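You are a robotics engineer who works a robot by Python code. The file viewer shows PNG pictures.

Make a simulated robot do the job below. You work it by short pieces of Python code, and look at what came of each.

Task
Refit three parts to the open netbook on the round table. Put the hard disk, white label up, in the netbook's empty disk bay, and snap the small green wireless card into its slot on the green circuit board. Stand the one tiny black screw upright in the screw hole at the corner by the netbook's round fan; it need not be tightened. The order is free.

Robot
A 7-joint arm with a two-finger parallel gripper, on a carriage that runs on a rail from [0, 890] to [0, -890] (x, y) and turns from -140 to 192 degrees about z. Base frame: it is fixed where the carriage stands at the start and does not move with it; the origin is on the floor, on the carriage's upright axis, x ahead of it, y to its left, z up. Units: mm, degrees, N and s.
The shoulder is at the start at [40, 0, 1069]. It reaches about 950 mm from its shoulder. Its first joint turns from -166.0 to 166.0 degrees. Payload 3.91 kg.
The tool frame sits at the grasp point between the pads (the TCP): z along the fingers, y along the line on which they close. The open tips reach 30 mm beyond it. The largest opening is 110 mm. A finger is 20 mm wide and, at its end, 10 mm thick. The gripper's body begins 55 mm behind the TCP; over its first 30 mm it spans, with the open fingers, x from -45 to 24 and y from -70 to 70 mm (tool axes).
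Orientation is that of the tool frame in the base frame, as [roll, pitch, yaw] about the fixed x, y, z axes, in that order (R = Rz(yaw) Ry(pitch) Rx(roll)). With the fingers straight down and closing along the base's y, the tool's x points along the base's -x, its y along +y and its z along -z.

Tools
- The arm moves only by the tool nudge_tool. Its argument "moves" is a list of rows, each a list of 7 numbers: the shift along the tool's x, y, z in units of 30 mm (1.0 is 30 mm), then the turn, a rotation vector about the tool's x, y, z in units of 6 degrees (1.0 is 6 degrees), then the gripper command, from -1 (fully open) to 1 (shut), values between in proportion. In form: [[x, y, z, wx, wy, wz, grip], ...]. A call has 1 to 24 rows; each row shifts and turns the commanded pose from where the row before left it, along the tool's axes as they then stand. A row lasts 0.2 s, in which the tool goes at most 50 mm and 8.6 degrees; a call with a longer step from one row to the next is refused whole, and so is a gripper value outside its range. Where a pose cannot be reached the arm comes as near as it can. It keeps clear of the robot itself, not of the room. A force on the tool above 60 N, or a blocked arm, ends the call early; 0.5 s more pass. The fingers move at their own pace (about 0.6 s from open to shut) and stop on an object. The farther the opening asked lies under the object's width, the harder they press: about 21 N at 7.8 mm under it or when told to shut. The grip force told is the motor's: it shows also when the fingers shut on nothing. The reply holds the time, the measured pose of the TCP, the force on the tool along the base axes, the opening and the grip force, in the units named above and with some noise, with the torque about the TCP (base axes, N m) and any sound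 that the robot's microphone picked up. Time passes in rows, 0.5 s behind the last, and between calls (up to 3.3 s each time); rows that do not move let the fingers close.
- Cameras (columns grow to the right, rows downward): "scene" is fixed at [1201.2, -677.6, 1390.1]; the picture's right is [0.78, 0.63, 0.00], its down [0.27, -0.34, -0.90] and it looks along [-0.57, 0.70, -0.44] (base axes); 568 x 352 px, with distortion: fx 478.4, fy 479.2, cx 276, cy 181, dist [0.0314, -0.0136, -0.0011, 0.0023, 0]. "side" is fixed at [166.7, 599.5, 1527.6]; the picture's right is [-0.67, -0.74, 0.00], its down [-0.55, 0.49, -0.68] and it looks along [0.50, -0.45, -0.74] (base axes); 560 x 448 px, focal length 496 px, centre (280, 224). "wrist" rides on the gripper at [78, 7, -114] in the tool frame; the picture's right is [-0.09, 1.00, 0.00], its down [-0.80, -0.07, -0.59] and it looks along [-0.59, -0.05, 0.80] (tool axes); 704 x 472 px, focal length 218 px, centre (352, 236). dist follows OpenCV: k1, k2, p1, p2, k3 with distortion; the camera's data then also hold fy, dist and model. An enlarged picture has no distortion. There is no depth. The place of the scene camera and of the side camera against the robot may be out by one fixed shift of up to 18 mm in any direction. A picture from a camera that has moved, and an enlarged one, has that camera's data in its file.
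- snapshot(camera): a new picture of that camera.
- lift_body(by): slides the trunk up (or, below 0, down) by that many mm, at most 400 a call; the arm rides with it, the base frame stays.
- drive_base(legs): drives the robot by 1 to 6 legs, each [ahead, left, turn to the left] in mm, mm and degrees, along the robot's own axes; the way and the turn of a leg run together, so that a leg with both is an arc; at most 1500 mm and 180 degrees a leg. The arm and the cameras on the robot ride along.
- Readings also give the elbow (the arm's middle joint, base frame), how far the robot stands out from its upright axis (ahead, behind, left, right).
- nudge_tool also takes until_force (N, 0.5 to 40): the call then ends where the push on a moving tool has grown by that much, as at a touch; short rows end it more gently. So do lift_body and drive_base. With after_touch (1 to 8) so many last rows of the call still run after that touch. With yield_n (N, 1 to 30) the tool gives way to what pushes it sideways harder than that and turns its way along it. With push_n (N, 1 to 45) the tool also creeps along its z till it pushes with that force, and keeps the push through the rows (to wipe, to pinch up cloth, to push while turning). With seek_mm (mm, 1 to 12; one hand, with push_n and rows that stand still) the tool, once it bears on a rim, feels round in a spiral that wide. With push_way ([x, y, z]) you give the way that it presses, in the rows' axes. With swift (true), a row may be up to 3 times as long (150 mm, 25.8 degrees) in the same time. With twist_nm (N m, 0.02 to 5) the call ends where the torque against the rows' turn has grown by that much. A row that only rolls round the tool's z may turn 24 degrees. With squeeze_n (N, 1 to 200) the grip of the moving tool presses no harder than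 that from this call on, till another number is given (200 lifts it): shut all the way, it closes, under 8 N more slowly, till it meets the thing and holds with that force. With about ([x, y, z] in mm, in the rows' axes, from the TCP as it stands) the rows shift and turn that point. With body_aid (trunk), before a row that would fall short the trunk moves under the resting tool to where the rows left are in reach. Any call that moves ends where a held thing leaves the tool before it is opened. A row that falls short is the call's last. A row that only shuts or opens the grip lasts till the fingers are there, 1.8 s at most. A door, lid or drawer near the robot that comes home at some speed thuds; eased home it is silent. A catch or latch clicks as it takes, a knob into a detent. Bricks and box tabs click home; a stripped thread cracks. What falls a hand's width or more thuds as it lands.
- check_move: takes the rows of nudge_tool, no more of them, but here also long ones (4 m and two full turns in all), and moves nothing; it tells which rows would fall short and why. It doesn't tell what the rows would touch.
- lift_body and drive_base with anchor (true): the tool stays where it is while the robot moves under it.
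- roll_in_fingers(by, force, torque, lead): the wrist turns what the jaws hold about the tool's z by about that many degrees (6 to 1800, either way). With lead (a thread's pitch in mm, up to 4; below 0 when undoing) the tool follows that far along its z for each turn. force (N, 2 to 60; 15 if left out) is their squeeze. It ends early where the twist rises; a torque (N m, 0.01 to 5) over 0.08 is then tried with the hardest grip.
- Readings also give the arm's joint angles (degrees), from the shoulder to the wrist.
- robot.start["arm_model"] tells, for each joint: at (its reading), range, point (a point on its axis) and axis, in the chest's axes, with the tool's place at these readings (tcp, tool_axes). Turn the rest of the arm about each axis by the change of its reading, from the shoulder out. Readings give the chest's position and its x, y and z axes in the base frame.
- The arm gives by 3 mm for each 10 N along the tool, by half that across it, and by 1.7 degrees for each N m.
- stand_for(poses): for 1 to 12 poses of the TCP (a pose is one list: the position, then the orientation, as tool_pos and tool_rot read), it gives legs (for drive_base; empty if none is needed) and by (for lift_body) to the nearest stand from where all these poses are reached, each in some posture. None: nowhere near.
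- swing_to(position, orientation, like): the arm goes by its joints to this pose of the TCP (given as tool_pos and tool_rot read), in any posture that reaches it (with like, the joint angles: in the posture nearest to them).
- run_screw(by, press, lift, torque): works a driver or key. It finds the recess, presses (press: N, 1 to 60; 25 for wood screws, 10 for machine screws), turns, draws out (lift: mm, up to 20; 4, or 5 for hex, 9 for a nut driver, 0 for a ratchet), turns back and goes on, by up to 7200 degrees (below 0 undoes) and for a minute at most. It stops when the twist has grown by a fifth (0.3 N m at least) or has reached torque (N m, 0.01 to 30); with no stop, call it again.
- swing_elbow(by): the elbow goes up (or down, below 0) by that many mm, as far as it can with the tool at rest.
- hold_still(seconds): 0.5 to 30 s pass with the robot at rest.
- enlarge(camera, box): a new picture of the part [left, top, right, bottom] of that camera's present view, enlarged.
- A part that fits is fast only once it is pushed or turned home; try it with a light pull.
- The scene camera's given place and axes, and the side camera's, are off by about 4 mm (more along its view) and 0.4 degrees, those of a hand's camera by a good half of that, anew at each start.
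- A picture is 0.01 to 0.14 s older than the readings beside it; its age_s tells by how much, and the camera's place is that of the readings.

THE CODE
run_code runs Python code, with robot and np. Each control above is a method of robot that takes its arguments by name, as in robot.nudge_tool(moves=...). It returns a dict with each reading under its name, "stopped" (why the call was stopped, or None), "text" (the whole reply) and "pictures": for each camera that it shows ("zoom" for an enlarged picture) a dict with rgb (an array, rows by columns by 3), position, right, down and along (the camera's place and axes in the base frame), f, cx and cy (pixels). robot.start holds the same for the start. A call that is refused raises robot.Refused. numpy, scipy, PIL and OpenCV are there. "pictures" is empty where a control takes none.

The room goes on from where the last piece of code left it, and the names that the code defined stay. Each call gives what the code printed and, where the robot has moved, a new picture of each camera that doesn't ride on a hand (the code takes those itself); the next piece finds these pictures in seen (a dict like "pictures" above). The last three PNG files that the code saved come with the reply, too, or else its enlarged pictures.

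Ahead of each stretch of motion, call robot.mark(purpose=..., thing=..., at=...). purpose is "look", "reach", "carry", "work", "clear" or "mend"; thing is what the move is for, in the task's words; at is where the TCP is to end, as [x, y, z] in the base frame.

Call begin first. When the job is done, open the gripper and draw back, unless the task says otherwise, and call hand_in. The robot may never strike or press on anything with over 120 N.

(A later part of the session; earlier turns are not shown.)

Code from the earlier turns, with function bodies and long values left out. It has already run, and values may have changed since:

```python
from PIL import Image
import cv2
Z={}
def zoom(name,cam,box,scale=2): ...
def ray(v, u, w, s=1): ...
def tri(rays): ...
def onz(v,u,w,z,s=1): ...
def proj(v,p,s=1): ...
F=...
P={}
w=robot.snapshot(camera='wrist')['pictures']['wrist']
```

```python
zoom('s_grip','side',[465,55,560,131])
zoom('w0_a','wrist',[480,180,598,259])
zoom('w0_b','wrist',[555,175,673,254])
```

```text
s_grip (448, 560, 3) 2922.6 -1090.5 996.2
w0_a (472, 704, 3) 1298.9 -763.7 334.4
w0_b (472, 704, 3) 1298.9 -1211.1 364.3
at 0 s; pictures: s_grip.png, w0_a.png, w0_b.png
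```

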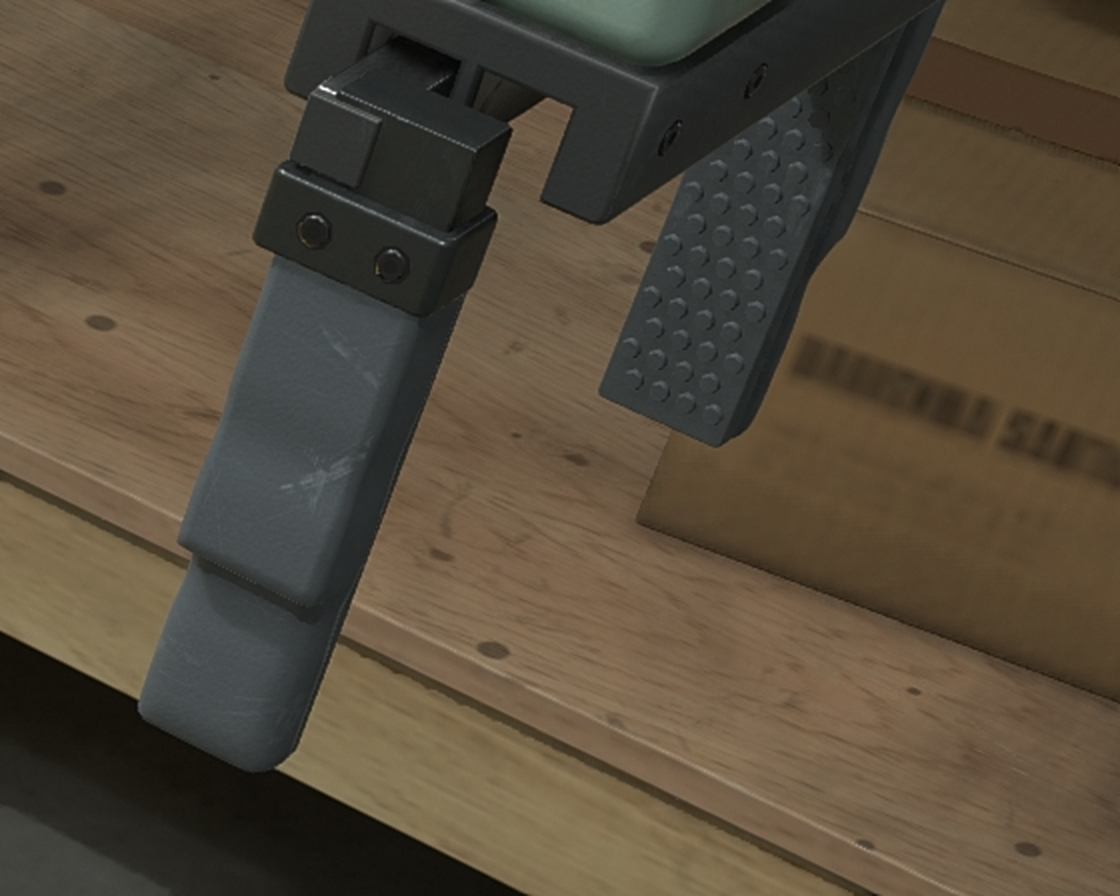

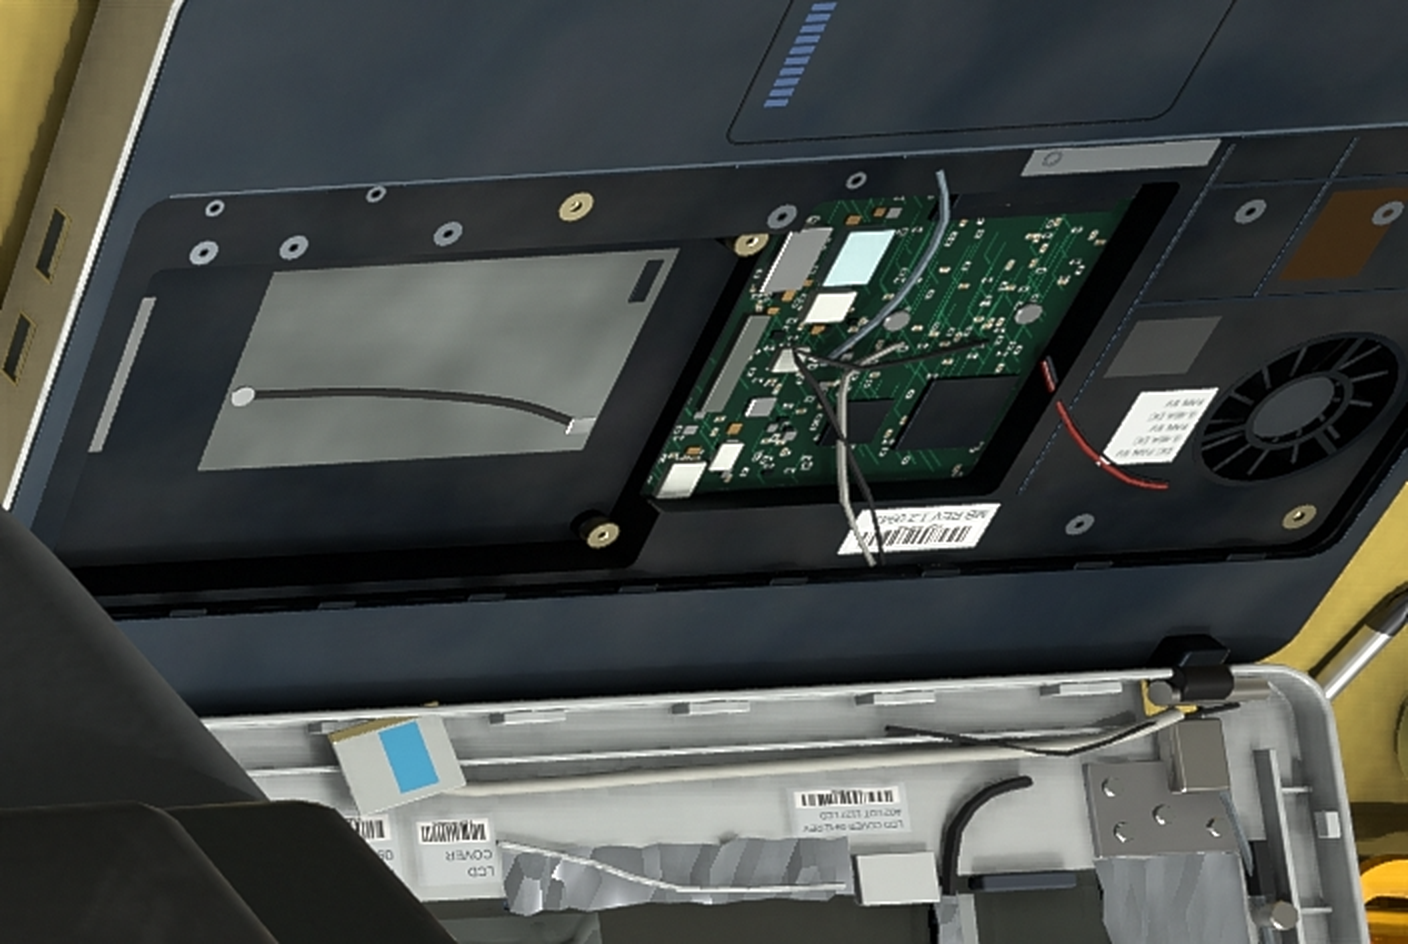

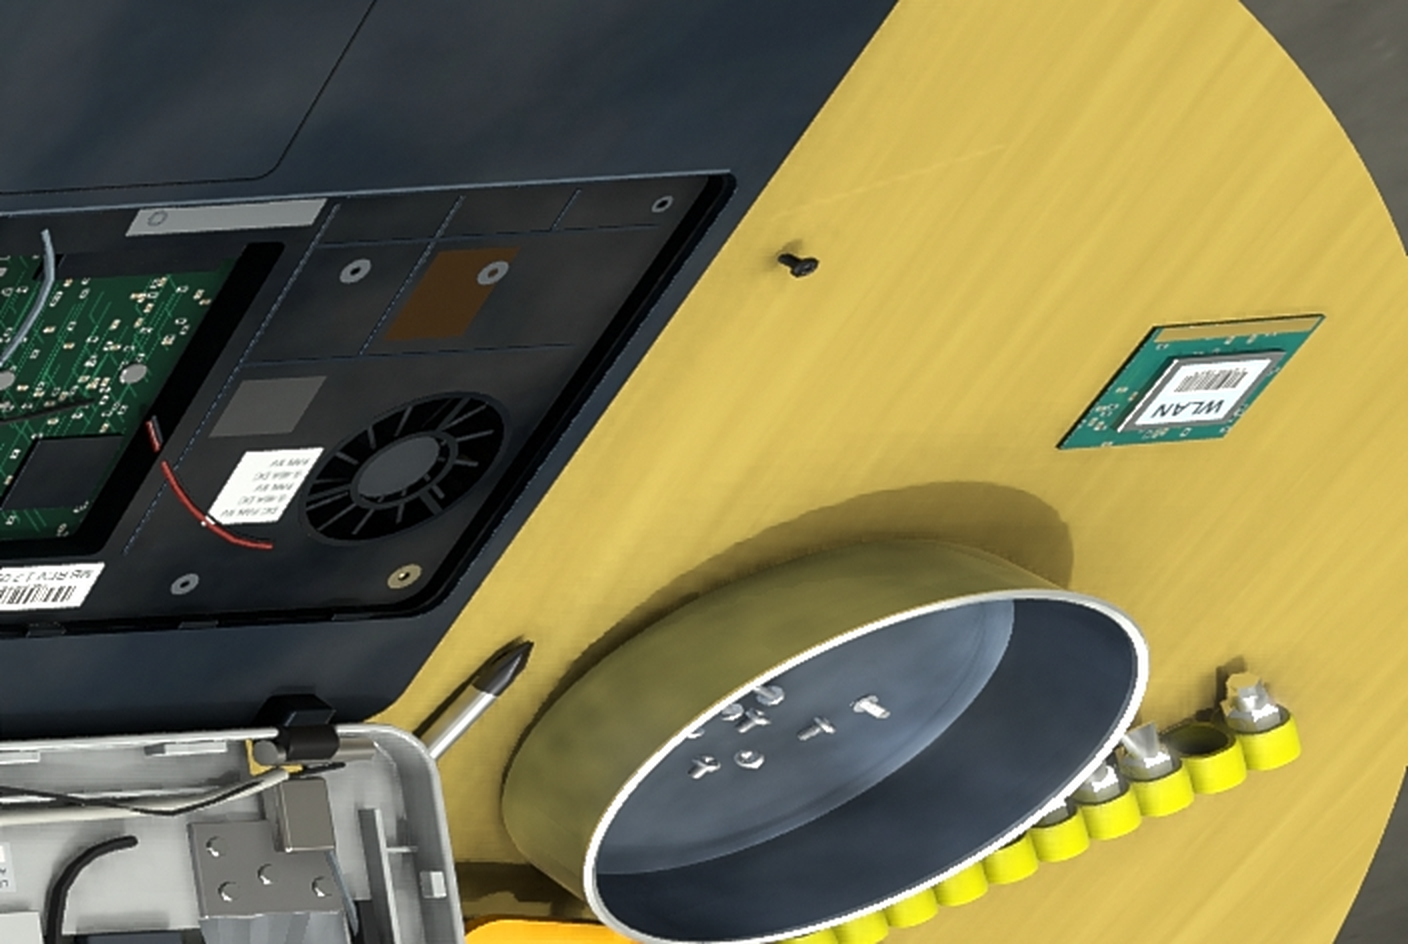

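```python
from scipy.spatial.transform import Rotation as Rot
from scipy.optimize import least_squares
def Rm(rpy): return Rot.from_euler('xyz',rpy,degrees=True).as_matrix()
POSE={'p0':(np.array(robot.start['tool_pos']),Rm(robot.start['tool_rot']))}
VP={n:'p0' for n in Z}   # view -> pose id
def add(view,d):
    for k,(u,w) in d.items():
        F.setdefault(k,[])
        F[k]=[o for o in F[k] if o[0]!=view]+[(view,u,w)]
add('w0_a',dict(hole=(1299,516.5),b1=(1080,524),b2=(1387,213),b3=(1250.5,211),postF=(750,243.5),postB=(602.5,534.5),b5=(782,216.5),b6=(855.5,180),b7=(576,206.5),b8=(447.5,233.5),b9=(293.5,247.5),b10=(204,252.5),b11=(214.5,208),b12=(376,193.5),foil1=(198,470),foil2=(274,272),foil3=(680,249),foil4=(582,449),st1=(1028.5,313.5),st2=(897,320.5)))
add('w0_b',dict(b4=(661.5,204),screwhead=(804,267),screwtip=(783,259),card1=(1154,327),card2=(1325,316),card3=(1060,448.5),card4=(1224,437)))
add('s_card',dict(card4=(67,577)))
add('s_disk',dict(dA=(471,220),dB=(891,466),dC=(673,664),dD=(251,404),ddot=(543,415),e1=(429,201),e2=(197,393)))
add('c_disk',dict(dA=(615,523),dB=(191,364),dC=(370,208),dD=(782,354),ddot=(514,371),e1=(667,562),e2=(840,381)))
# tool-fixed points: (view,u,w,tool xyz)
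TF=[('w0_fing',331,222,(10,-55,30)),('w0_fing',368,327,(-10,-55,30)),('w0_fing',1059,163,(10,55,30)),('w0_fing',1048,271,(-10,55,30)),
('s_grip',599,393,(-10,-55,30)),('s_grip',719,446,(10,-55,30)),('c_grip',697,469,(10,55,30)),('c_grip',732,479,(-10,55,30))]
p0,R0=POSE['p0']
for n,u,w,t in TF: print(n,(u,w),proj(Z[n],p0+R0@np.array(t),2))
v=Z['w0']; Rc=np.stack([v['right'],v['down'],v['along']],1)
np.set_printoptions(precision=4)
print(R0.T@(v['position']-p0), R0.T@Rc)
for n in ['w0','w0_a','w0_b','w0_nb','w0_fing']: print(Z[n]['position'],Z[n]['along'],Z[n]['right'])
print(robot.snapshot(camera='wrist').keys())
np.set_printoptions(precision=2)
```

```text
w0_fing (331, 222) [358.46 230.27]
w0_fing (368, 327) [393.33 337.48]
w0_fing (1059, 163) [1071.76  173.46]
w0_fing (1048, 271) [1056.89  288.58]
s_grip (599, 393) [585.3  474.16]
s_grip (719, 446) [710.31 531.61]
c_grip (697, 469) [690.24 501.74]
c_grip (732, 479) [727.17 514.06]
[  78.2       7.1    -114.5878] [[-0.0872 -0.8006 -0.5928]
 [ 0.9962 -0.0687 -0.054 ]
 [ 0.0024 -0.5952  0.8035]]
[ 362.7 -138.  1192.9] [ 0.5928 -0.0526 -0.8036] [ 0.0872  0.9962 -0.0007]
[ 362.7 -138.  1192.9] [ 0.5928 -0.0526 -0.8036] [ 0.0872  0.9962 -0.0007]
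[ 362.7 -138.  1192.9] [ 0.5928 -0.0526 -0.8036] [ 0.0872  0.9962 -0.0007]
[ 362.7 -138.  1192.9] [ 0.5928 -0.0526 -0.8036] [ 0.0872  0.9962 -0.0007]
[ 362.7 -138.  1192.9] [ 0.5928 -0.0526 -0.8036] [ 0.0872  0.9962 -0.0007]
dict_keys(['stopped', 'text', 'taken', 'pictures'])
at 0 s; pictures: none, as the robot has not moved
```

```python
def camtype(n):
    return 'side' if n.startswith('s') else 'scene' if n.startswith('c') else 'wrist'
def camR(v):
    M=np.stack([v['right'],v['down'],v['along']],1); U,S,Vt=np.linalg.svd(M); return U@Vt
CAL={'side':np.zeros(6),'scene':np.zeros(6),'wrist':np.zeros(6),'pose':{},'fing':np.zeros(3)}
def corr(n,cal=None):
    cal=cal or CAL
    v=Z[n]; t=camtype(n); c=cal[t]
    R=camR(v); pos=np.array(v['position'],float)+R@c[:3]; R=R@Rot.from_rotvec(np.radians(c[3:])).as_matrix()
    if t=='wrist' and VP[n] in cal['pose']:
        e=cal['pose'][VP[n]]; dR=Rot.from_rotvec(np.radians(e[3:])).as_matrix(); pt=POSE[VP[n]][0]
        pos=pt+dR@(pos-pt)+e[:3]; R=dR@R
    return dict(position=pos,right=R[:,0],down=R[:,1],along=R[:,2],f=v['f'],cx=v['cx'],cy=v['cy'],rgb=v['rgb'])
def toolpose(pid,cal=None):
    cal=cal or CAL
    p,R=POSE[pid]; e=cal['pose'].get(pid,np.zeros(6))
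    return p+e[:3],Rot.from_rotvec(np.radians(e[3:])).as_matrix()@R
LEVEL=[['b1','b2','b3','b4','b5','b6','b8','b9','b10','b11','b12','b13'],['dA','dB','dC','dD'],['foil1','foil2','foil3','foil4'],['card1','card2','card3','card4']]
def BA(verbose=True,sp=0.3,sr=0.07):
    global CAL
    keys=[k for k in F if len(F[k])>=2]
    views=sorted({o[0] for k in keys for o in F[k]}|{t[0] for t in TF})
    pids=sorted({VP[n] for n in views if camtype(n)=='wrist'}|{VP[t[0]] for t in TF})
    C0={n:corr(n) for n in views}
    X0=np.array([tri([ray(C0[n],u,w,2) for n,u,w in F[k]])[0] for k in keys])
    obs={n:[(i,u,w) for i,k in enumerate(keys) for (m,u,w) in F[k] if m==n] for n in views}
    obs={n:np.array(o) for n,o in obs.items() if o}
    def unpack(x):
        cal={'side':x[0:6],'scene':x[6:12],'wrist':x[12:18],'fing':x[18:21],'shift':x[21:24],'pose':{p:x[24+6*i:30+6*i] for i,p in enumerate(pids)}}
        return cal,x[24+6*len(pids):].reshape(-1,3)
    def res(x,lab=False):
        cal,X=unpack(x); C={n:corr(n,cal) for n in views}; r=[];L=[]
        for n,o in obs.items():
            d=(proj(C[n],X[o[:,0].astype(int)],2)-o[:,1:]); r.append(d.ravel())
            if lab: L+=[(n,keys[int(i)],dd) for i,dd in zip(o[:,0],d)]
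        for n,u,w,t in TF:
            p,R=toolpose(VP[n],cal); t=np.array(t,float); t=t+np.sign(t)*cal['fing']
            d=proj(C[n],p+R@t,2)-[u,w]; r.append(d/1.5)
            if lab: L.append((n,'tip',d))
        for t,n in (('side','s_bay'),('scene','c_bay')):
            r.append((cal[t][:3]-camR(Z[n]).T@cal['shift'])/np.array([3,3,5])); r.append(cal[t][3:]/0.3)
        r.append(cal['shift']/9); r.append(cal['wrist'][:3]/np.array([2,2,3])); r.append(cal['wrist'][3:]/0.2); r.append(cal['fing']/np.array([0.5,0.5,0.3]))
        for p in pids: r.append(cal['pose'][p]/np.array([sp]*3+[sr]*3))
        for g in LEVEL:
            zz=np.array([X[keys.index(k),2] for k in g if k in keys]); r.append((zz-zz.mean())/0.1)
        return L if lab else np.concatenate(r)
    x0=np.concatenate([CAL['side'],CAL['scene'],CAL['wrist'],CAL['fing'],CAL.get('shift',np.zeros(3))]+[CAL['pose'].get(p,np.zeros(6)) for p in pids]+[X0.ravel()])
    s=least_squares(res,x0,loss='soft_l1',f_scale=2.0,x_scale='jac',max_nfev=60)
    CAL,X=unpack(s.x)
    cov=np.linalg.pinv(s.jac.T@s.jac); sd=np.sqrt(np.diag(cov))[24+6*len(pids):].reshape(-1,3)
    for k,p in zip(keys,X): P[k]=p
    print('cost',s.cost,len(s.fun)); print(CAL)
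    if verbose:
        for k,p,d in zip(keys,X,sd): print(k,p,d)
    for n,k,d in res(s.x,True):
        if np.linalg.norm(d)>2.5: print('resid',n,k,d)
BA()
```

```text
cost 44.99624521148069 262
{'side': array([-1.9 ,  9.88, -1.37, -0.09, -0.02,  0.12]), 'scene': array([-1.15,  3.27, 14.04, -0.45, -0.22,  0.21]), 'wrist': array([2.75, 1.82, 1.64, 0.08, 0.05, 0.16]), 'fing': array([-0.5 ,  0.72,  0.  ]), 'shift': array([-5.23,  6.07, -6.67]), 'pose': {'p0': array([ 0.01, -0.01,  0.01, -0.  ,  0.02,  0.01])}}
hole [691.1  390.83 767.27] [1.49 2.15 1.35]
b1 [689.17 348.97 767.34] [1.44 1.99 1.32]
b2 [623.65 370.32 767.35] [1.3  2.04 1.32]
b3 [621.03 345.49 767.35] [1.26 1.95 1.32]
b4 [612.17 392.62 767.34] [1.3  2.12 1.32]
postF [622.77 263.42 761.64] [1.17 1.65 1.34]
postB [687.33 261.83 761.89] [1.34 1.67 1.36]
b5 [614.55 261.61 767.37] [1.15 1.63 1.32]
b6 [608.36 271.71 767.34] [1.15 1.67 1.32]
b7 [609.17 223.72 767.38] [1.09 1.49 1.32]
b8 [612.65 202.61 767.37] [1.08 1.42 1.31]
b9 [613.02 175.68 767.36] [1.05 1.32 1.31]
b10 [612.63 159.74 767.37] [1.04 1.27 1.31]
b11 [603.64 158.91 767.37] [1.01 1.26 1.31]
b12 [603.28 186.94 767.36] [1.04 1.36 1.31]
b13 [684.52 147.05 767.32] [1.24 1.29 1.32]
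foil1 [667.8  180.36 756.91] [1.21 1.37 1.36]
foil2 [624.14 181.46 756.93] [1.09 1.35 1.35]
foil3 [625.63 255.15 756.96] [1.17 1.62 1.36]
foil4 [669.8  254.36 756.96] [1.29 1.64 1.36]
st1 [643.02 321.85 761.68] [1.29 1.87 1.35]
st2 [642.4  297.95 761.71] [1.26 1.78 1.35]
screwhead [636.43 444.77 752.99] [1.43 2.33 1.39]
screwtip [636.46 445.16 748.59] [1.43 2.34 1.41]
card1 [658.22 524.95 749.23] [1.58 2.65 1.42]
card2 [658.23 554.87 749.41] [1.63 2.77 1.42]
card3 [684.83 525.06 749.44] [1.65 2.66 1.42]
card4 [684.84 555.07 749.51] [1.7  2.78 1.42]
dA [698.9    3.18 758.2 ] [1.19 0.88 1.36]
dB [607.23  -7.15 758.15] [0.9  0.76 1.36]
dC [600.43  54.36 758.16] [0.92 0.93 1.35]
dD [691.89  64.54 758.18] [1.2  1.03 1.36]
ddot [655.97  28.73 758.23] [1.07 0.9  1.36]
e1 [710.12   3.   755.04] [1.24 0.89 1.39]
e2 [702.61  67.64 755.07] [1.24 1.06 1.38]
resid c_bay foil1 [ 4.07 -1.3 ]
resid w0_fing tip [-1.19  2.49]
at 0 s; pictures: none, as the robot has not moved
```

```python
def ortho(n,x0,x1,y0,y1,z,k=8,gam=0.5,grid=10,name=None,T=None):
    # image: right = -y, up = +x  (as seen from above, from the robot)
    v=corr(n) if isinstance(n,str) else n
    H=int((x1-x0)*k);W=int((y1-y0)*k)
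    xs=x1-(np.arange(H)+.5)/k; ys=y1-(np.arange(W)+.5)/k
    G=np.stack(list(np.meshgrid(xs,ys,indexing='ij'))+[np.full((H,W),z)],-1)
    if T is not None: G=G@T[1].T+T[0]
    uv=proj(v,G).astype(np.float32)-0.5
    im=cv2.remap(v['rgb'],uv[...,0],uv[...,1],cv2.INTER_CUBIC)
    im=(255*(np.clip(im,0,255)/255.)**gam).astype(np.uint8).copy()
    if grid:
        for x in np.arange(np.ceil(x0/grid)*grid,x1,grid):
            r=int((x1-x)*k); cv2.line(im,(0,r),(12,r),(255,255,0),1); cv2.putText(im,'%d'%x,(14,r+4),0,0.4,(255,255,0),1)
            for y in np.arange(np.ceil(y0/grid)*grid,y1,grid):
                c=int((y1-y)*k); cv2.drawMarker(im,(c,r),(255,60,60),cv2.MARKER_CROSS,5,1)
        for y in np.arange(np.ceil(y0/grid)*grid,y1,grid):
            c=int((y1-y)*k); cv2.line(im,(c,0),(c,12),(255,255,0),1); cv2.putText(im,'%d'%y,(c-12,24),0,0.4,(255,255,0),1)
    if name: Image.fromarray(im).save(name+'.png')
    return im
def zavg(name,cam,box,n=6,save=True,gam=0.6,pid=None):
    vs=[robot.enlarge(camera=cam,box=box)['pictures']['zoom'] for i in range(n)]
    v=dict(vs[0]); v['rgb']=np.mean([a['rgb'].astype(np.float32) for a in vs],0); Z[name]=v; VP[name]=pid or CUR
    if save: show(name,gam)
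    return v
def show(name,gam=0.6,pts=None,out=None):
    im=Z[name]['rgb'].astype(np.float32)
    im=cv2.resize(im,None,fx=2,fy=2,interpolation=cv2.INTER_CUBIC)
    im=(255*(np.clip(im,0,255)/255.)**gam).astype(np.uint8).copy()
    if pts is not None:
        for p in pts:
            u=proj(corr(name),p,2); cv2.drawMarker(im,(int(u[0]),int(u[1])),(255,0,0),cv2.MARKER_CROSS,9,1)
    Image.fromarray(im).save((out or name)+'.png')
CUR='p0'
zavg('s_bay2','side',[225,213,315,285],save=False)
zavg('c_bay2','scene',[295,182,390,241],save=False)
zavg('s_board2','side',[170,245,260,317],save=False)
zavg('w0_a2','wrist',[480,180,598,259],save=False)
ortho('s_bay2',595,710,130,290,767.35,name='o1');ortho('c_bay2',595,710,130,290,767.35,name='o2');ortho('w0_a2',595,710,130,290,767.35,name='o3');
```

```text
at 0 s; pictures: o1.png, o2.png, o3.png
```

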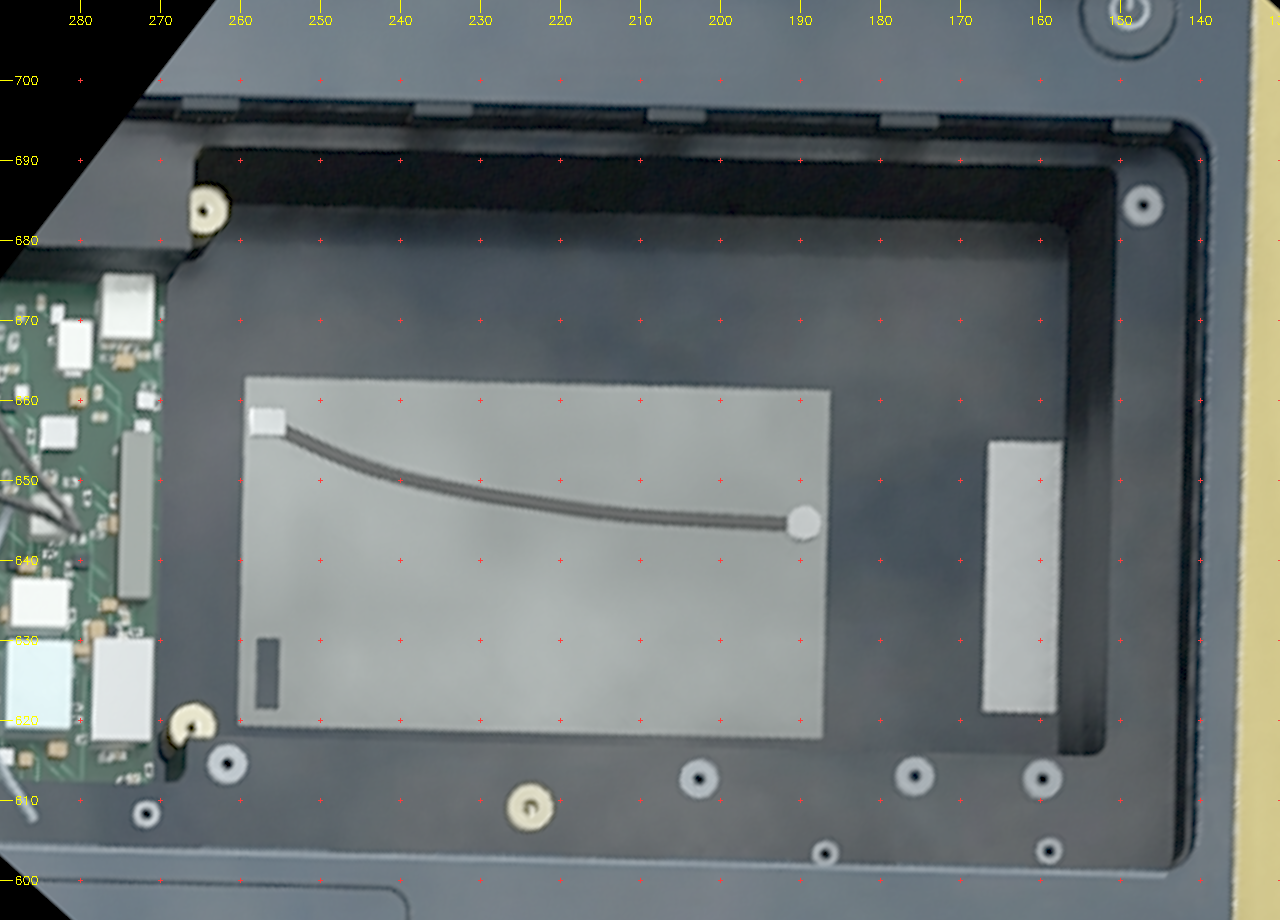

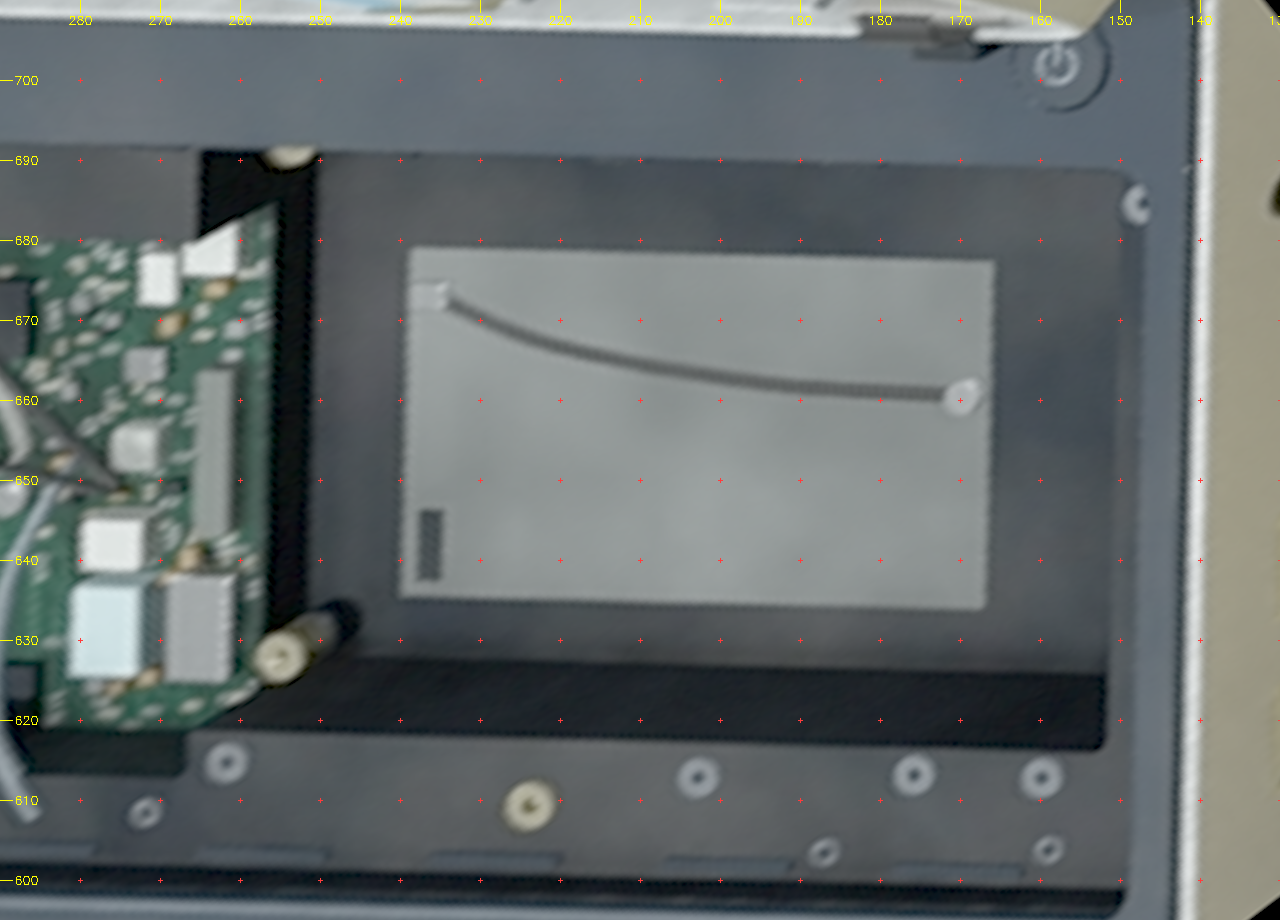

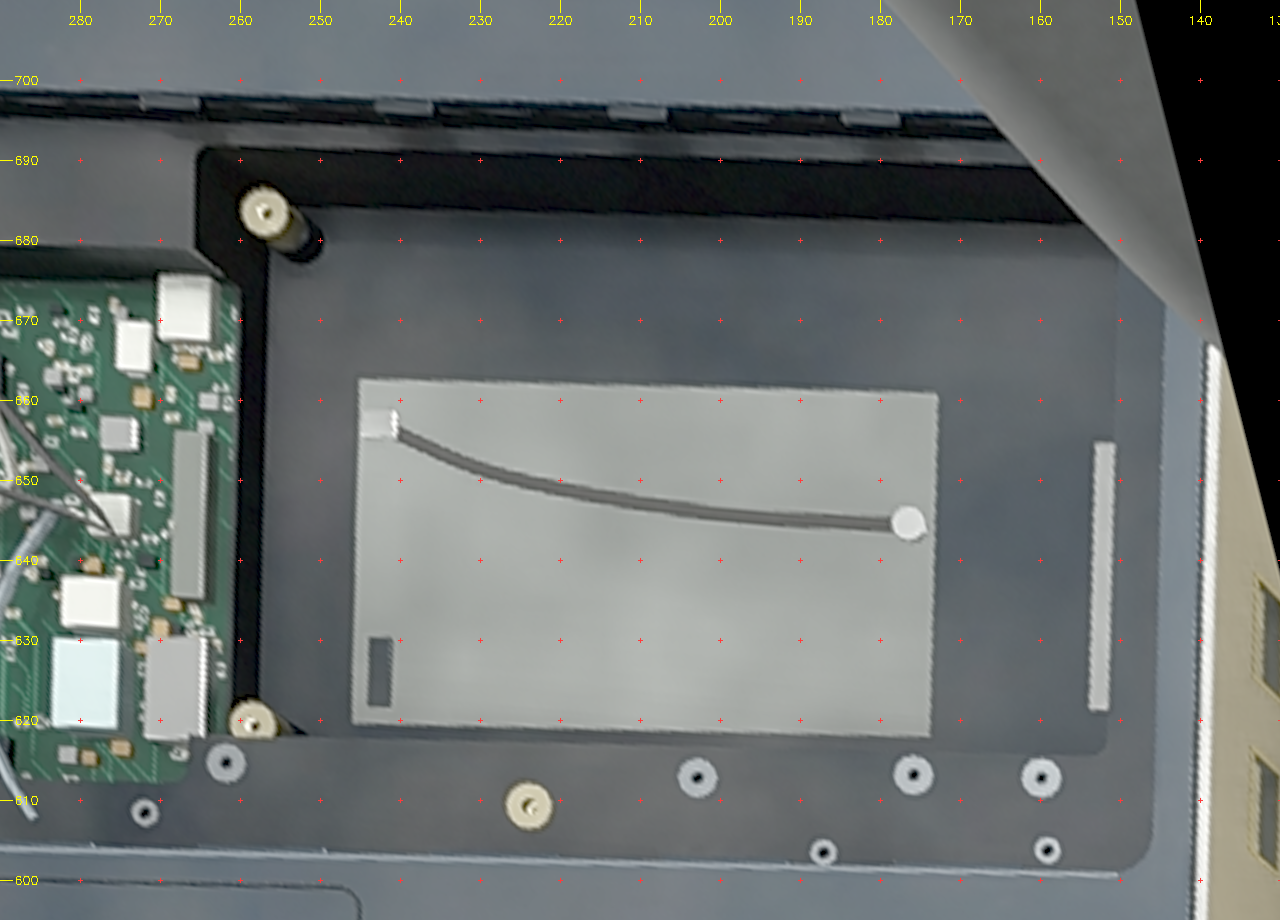

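```python
def crop(name,pc,half=(25,18),k=None,gam=0.5,out=None,pts=None,W=1200,lines=None):
    # crop of view around world point pc (half sizes in view px)
    v=corr(name); c=proj(v,pc) if len(pc)==3 else np.array(pc)/2
    k=W/(2*half[0]); H=int(2*half[1]*k)
    us=c[0]-half[0]+(np.arange(W)+.5)/k; ws=c[1]-half[1]+(np.arange(H)+.5)/k
    U,Wv=np.meshgrid(us,ws)
    im=cv2.remap(v['rgb'].astype(np.float32),(U-.5).astype(np.float32),(Wv-.5).astype(np.float32),cv2.INTER_CUBIC)
    im=(255*(np.clip(im,0,255)/255.)**gam).astype(np.uint8).copy()
    o=np.array([c[0]-half[0],c[1]-half[1]])
    if pts is not None:
        for p in pts:
            u=(proj(v,p)-o)*k; cv2.drawMarker(im,(int(u[0]),int(u[1])),(255,0,0),cv2.MARKER_CROSS,11,1)
    if lines is not None:
        for l in lines:
            u=(proj(v,np.array(l))-o)*k; cv2.polylines(im,[np.round(u*16).astype(np.int32)],False,(255,0,0),1,cv2.LINE_AA,4)
    Image.fromarray(im).save((out or name+'_c')+'.png')
    CR[out or name+'_c']=(name,o,k)
    return im
CR={}
def cpx(out,u,w):
    n,o,k=CR[out]; q=(o+np.array([u,w])/k)*2; return (n,q[0],q[1])
def cray(out,u,w):
    n,a,b=cpx(out,u,w); return ray(corr(n),a,b,2)
def conz(out,u,w,z):
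    o,d=cray(out,u,w); return o+d*(z-o[2])/d[2]
zavg('c_bay3','scene',[295,182,390,241],n=20,save=False)
zavg('s_board3','side',[170,245,260,317],n=20,save=False)
crop('c_bay3',[630,310,762],(75,50),gam=0.45,out='k1');crop('s_board3',[630,310,762],(100,75),gam=0.5,out='k2');crop('w0_a2',[630,310,762],(100,70),gam=0.45,out='k3');
```

```text
at 0 s; pictures: k1.png, k2.png, k3.png
```

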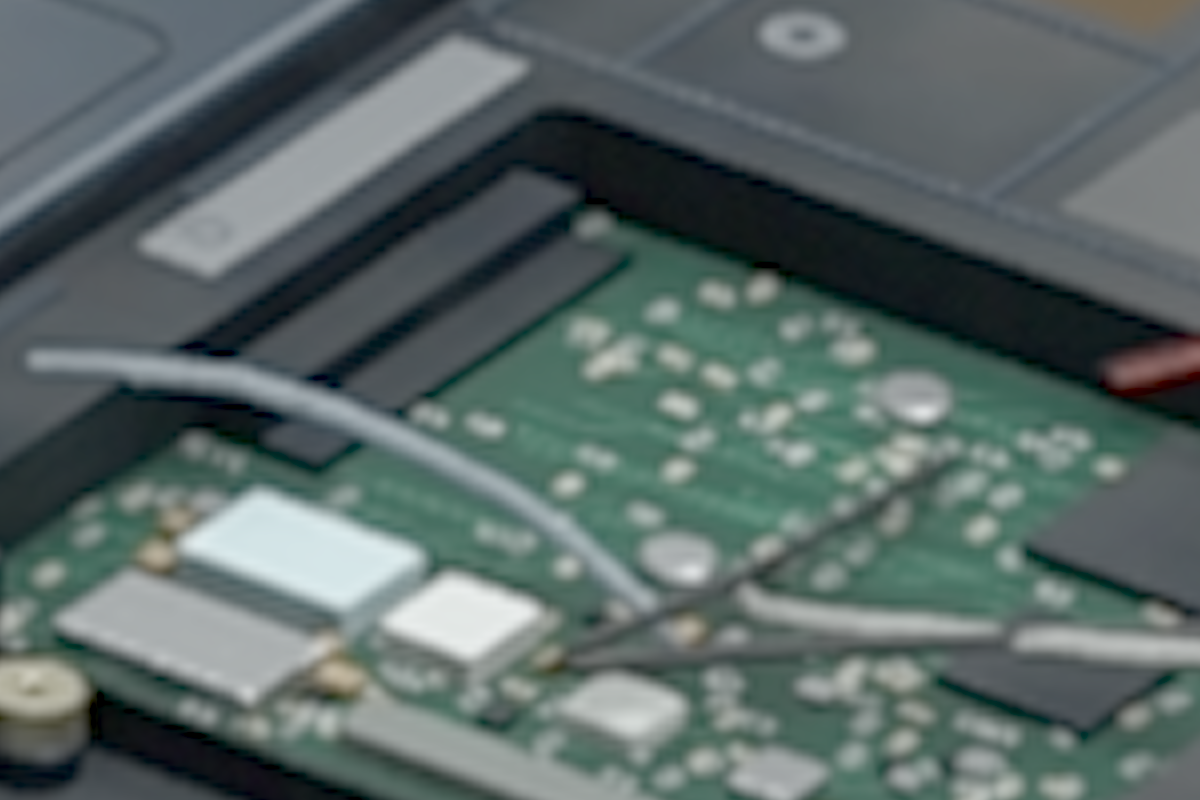

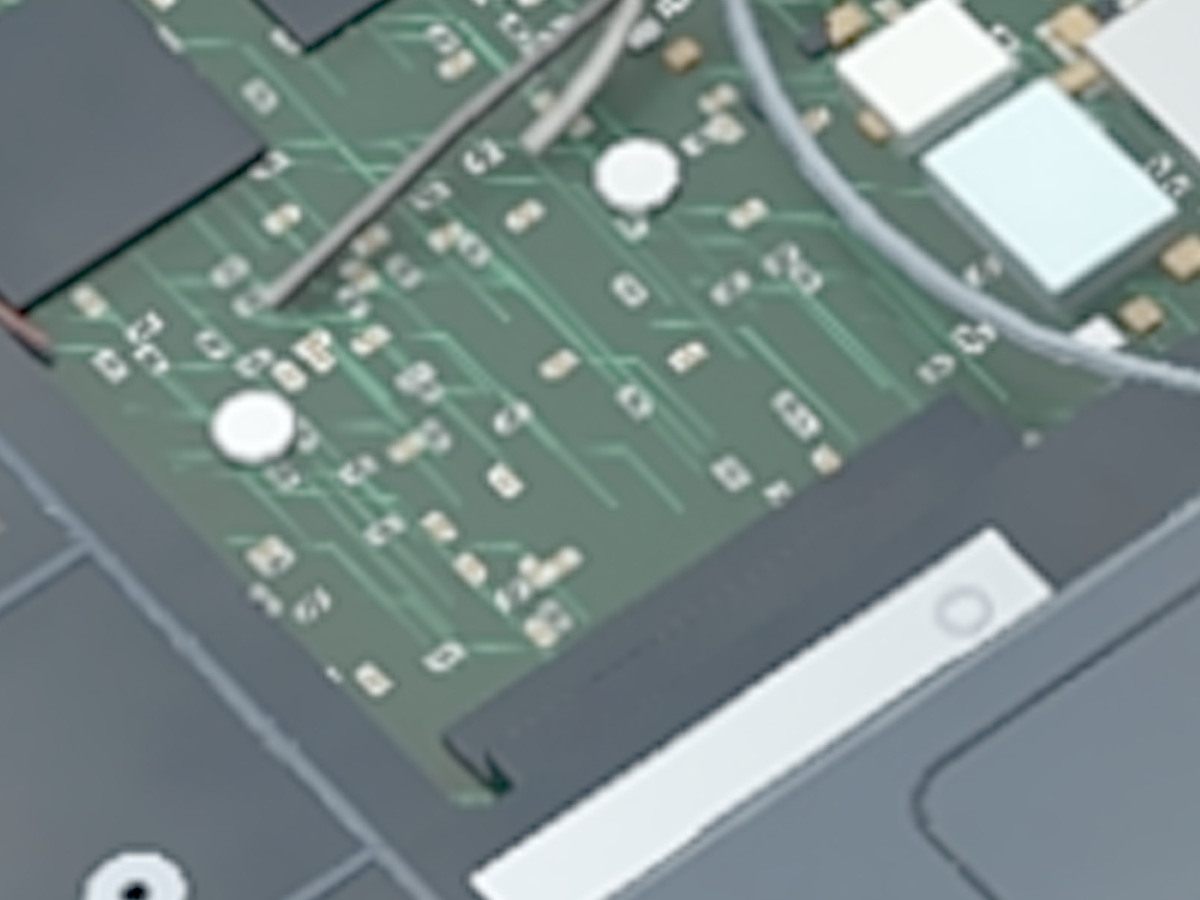

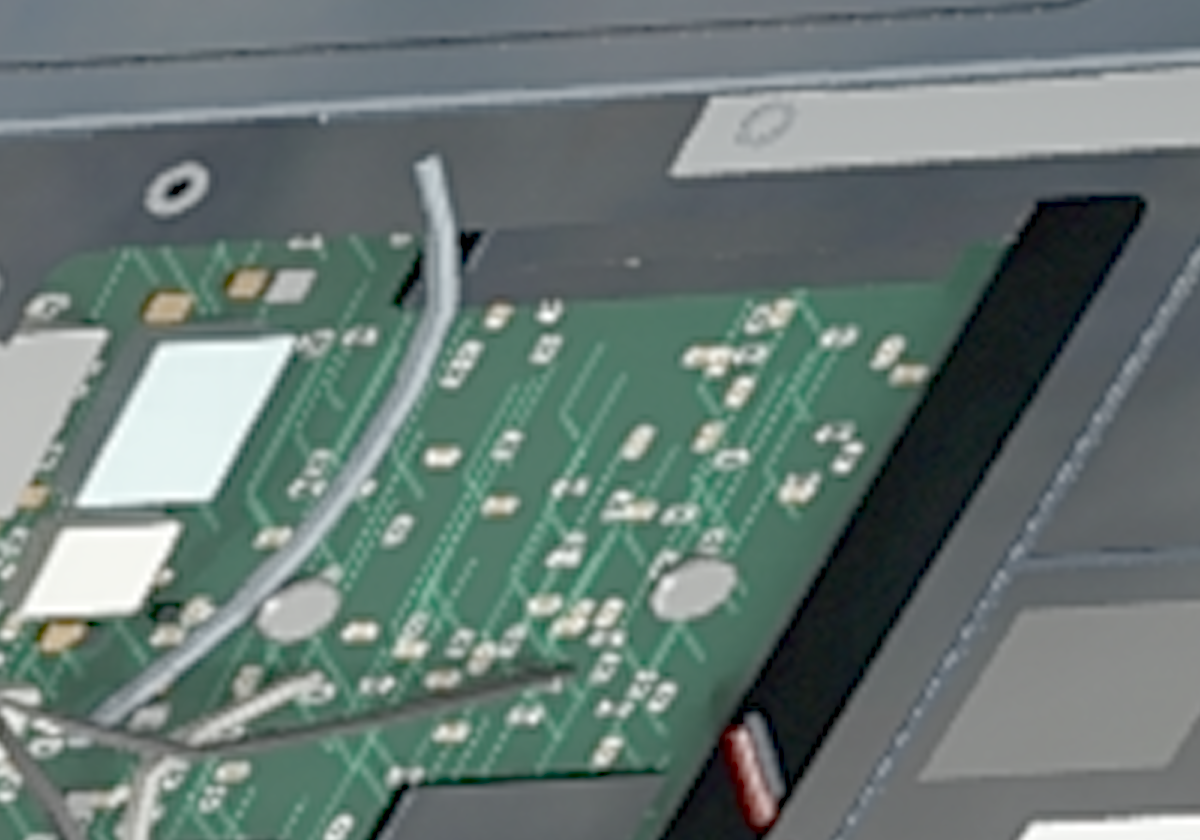

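```python
print('ledge +y',tri([cray('k1',630,256),cray('k2',445,738),cray('k3',943,283)]))
print('ledge -y',tri([cray('k1',318,467),cray('k2',952,390)]))
print('block +y',tri([cray('k1',582,190),cray('k2',487,748)]))
print('blue1',tri([cray('k1',258,484),cray('k2',1057,292),cray('k3',295,337)]))
print('blue2',tri([cray('k1',424,553),cray('k2',922,163),cray('k3',212,498)]))
print('white',tri([cray('k1',452,570),cray('k2',903,137),cray('k3',180,523)]))
print('brd',tri([cray('k1',680,403),cray('k2',505,481),cray('k3',637,441)]))
print('brd',tri([cray('k1',853,349),cray('k2',268,553),cray('k3',798,490)]))
print('wire end',tri([cray('k1',958,455),cray('k2',268,303),cray('k3',573,672)]))
print('ledge inner',conz('k1',262,438,761.7),conz('k1',570,235,761.7),'block rear',conz('k1',520,168,764.3))
ortho('s_board3',600,700,260,405,767.35,name='o1');ortho('c_bay3',600,670,270,350,761.7,k=12,name='o2');ortho('s_board3',600,670,270,350,761.7,k=12,name='o3');
```

```text
ledge +y (array([621.96, 326.34, 761.6 ]), [array([0.  , 0.08, 0.13]), array([0.25, 0.03, 0.14]), array([-0.26, -0.11, -0.27])])
ledge -y (array([621.38, 294.37, 761.53]), [array([-0.04, -0.03, -0.01]), array([0.04, 0.03, 0.01])])
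block +y (array([618.29, 326.33, 764.39]), [array([-0.18, -0.14, -0.06]), array([0.18, 0.14, 0.06])])
blue1 (array([621.58, 287.42, 763.41]), [array([-0.13, -0.16, -0.14]), array([0.16, 0.07, 0.06]), array([-0.03,  0.09,  0.07])])
blue2 (array([632.59, 287.31, 763.17]), [array([-0.07, -0.01,  0.04]), array([0.16, 0.07, 0.07]), array([-0.09, -0.05, -0.11])])
white (array([634.64, 286.82, 762.81]), [array([-0.07, -0.12, -0.13]), array([0.09, 0.02, 0.04]), array([-0.02,  0.1 ,  0.09])])
brd (array([632.51, 314.3 , 760.77]), [array([-0.08, -0.07, -0.04]), array([0.06, 0.06, 0.01]), array([0.02, 0.01, 0.03])])
brd (array([636.88, 325.8 , 760.83]), [array([0.  , 0.01, 0.02]), array([0., 0., 0.]), array([-0.01, -0.02, -0.02])])
wire end (array([648.56, 317.  , 761.89]), [array([-0.22, -0.14, -0.02]), array([ 0.1 ,  0.19, -0.01]), array([ 0.12, -0.05,  0.03])])
ledge inner [617.35 295.02 761.7 ] [618.21 325.9  761.7 ] block rear [614.2  326.75 764.3 ]
at 0 s; pictures: o1.png, o2.png, o3.png
```

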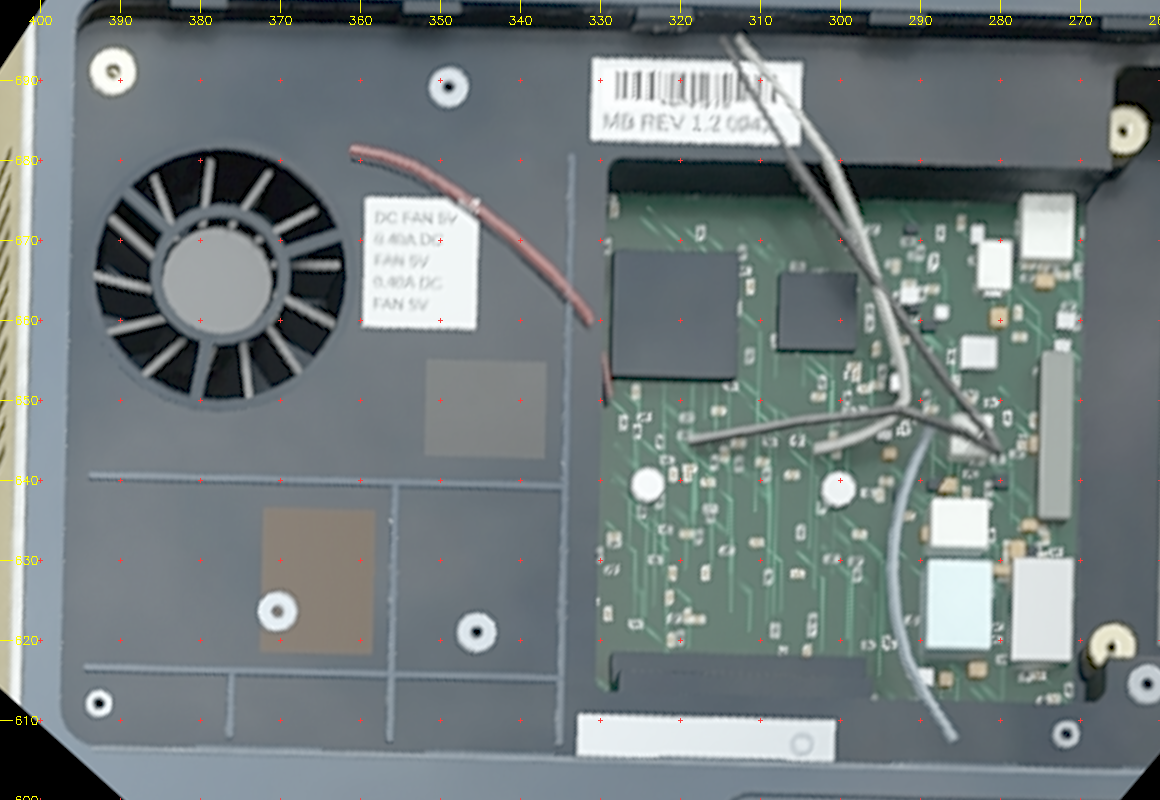

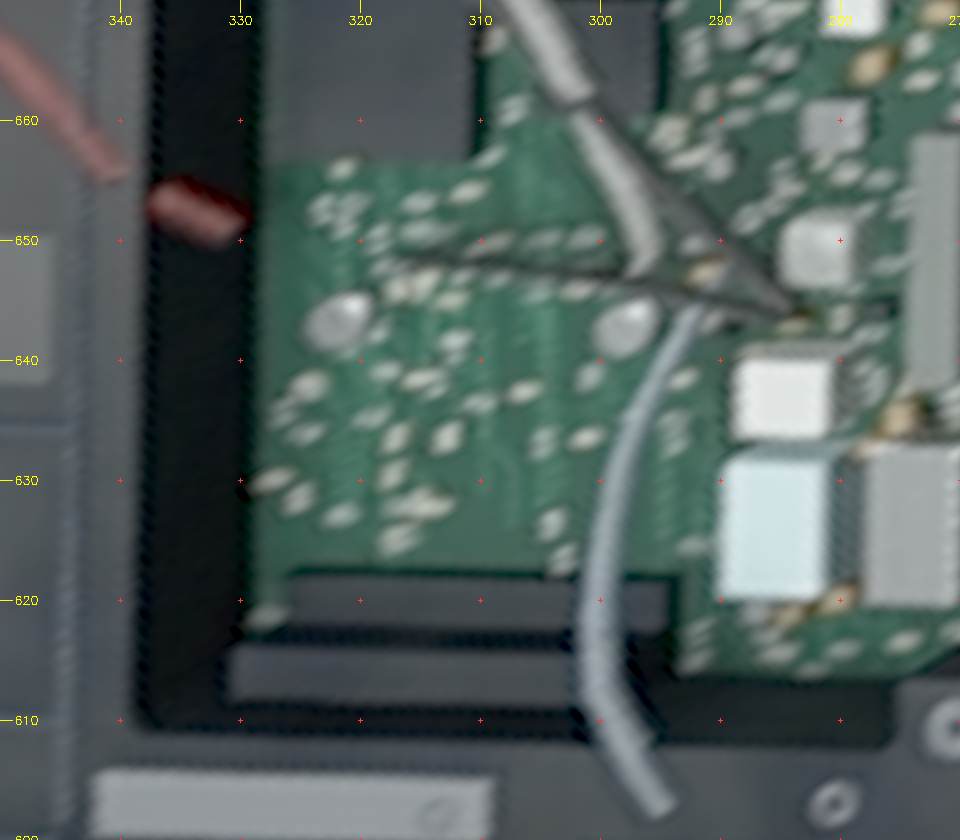

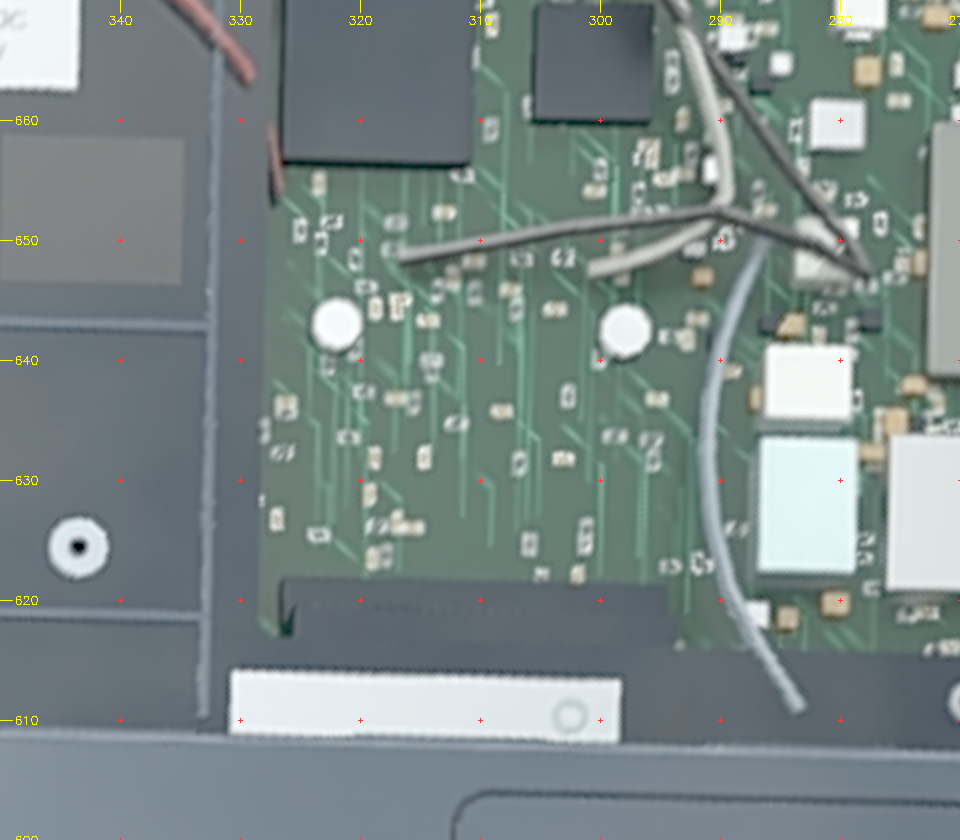

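```python
def Rz(a): return Rot.from_euler('z',a,degrees=True).as_matrix()
dc=np.mean([P[k] for k in ['dA','dB','dC','dD']],0); d=P['dA']+P['dD']-P['dB']-P['dC']; dyaw=np.degrees(np.arctan2(d[1],d[0])); print(dc,dyaw)
a=ortho('s_disk',-62,72,-50,50,0,k=6,gam=0.8,T=(dc,Rz(dyaw)));b=ortho('c_disk',-62,72,-50,50,0,k=6,gam=0.7,T=(dc,Rz(dyaw)))
Image.fromarray(np.hstack([a,b])).save('o1.png')
zavg('s_card2','side',[95,300,185,372],n=10,save=False); zavg('c_card2','scene',[345,160,440,219],n=10,save=False); zavg('w0_b2','wrist',[555,175,673,254],save=False)
ims=[crop(n,[636.4,445,751],(14,14),gam=0.7,W=400,out='t') for n in ['s_card2','c_card2','w0_b2']]
ims2=[crop(n,[671.5,540,750],(h,h),gam=0.9,W=400,out='t') for n,h in [('s_card2',80),('c_card2',45),('w0_b2',72)]]
Image.fromarray(np.vstack([np.hstack(ims),np.hstack(ims2)])).save('t.png')
print(robot.stand_for(poses=[[650,29,783,180,0,186.4],[654,201,800,180,0,268.6]])['text'])
print(robot.stand_for(poses=[[650,29,783,180,0,186.4],[654,201,800,180,0,268.6],[672,540,778,180,0,180],[698,391,800,180,0,180]])['text'])
zoom('c_lid','scene',[300,155,470,261])
```

```text
[649.61  28.73 758.17] 6.389534182665629
legs: [[0.0, 75.2, 0.0]]
by: 0.0
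legs: [[-0.1, 225.2, 0.0]]
by: -100.0
c_lid (351, 568, 3) 1587.6 -75.3 86.0
at 0 s; pictures: scene, side, o1.png, t.png, c_lid.png
```

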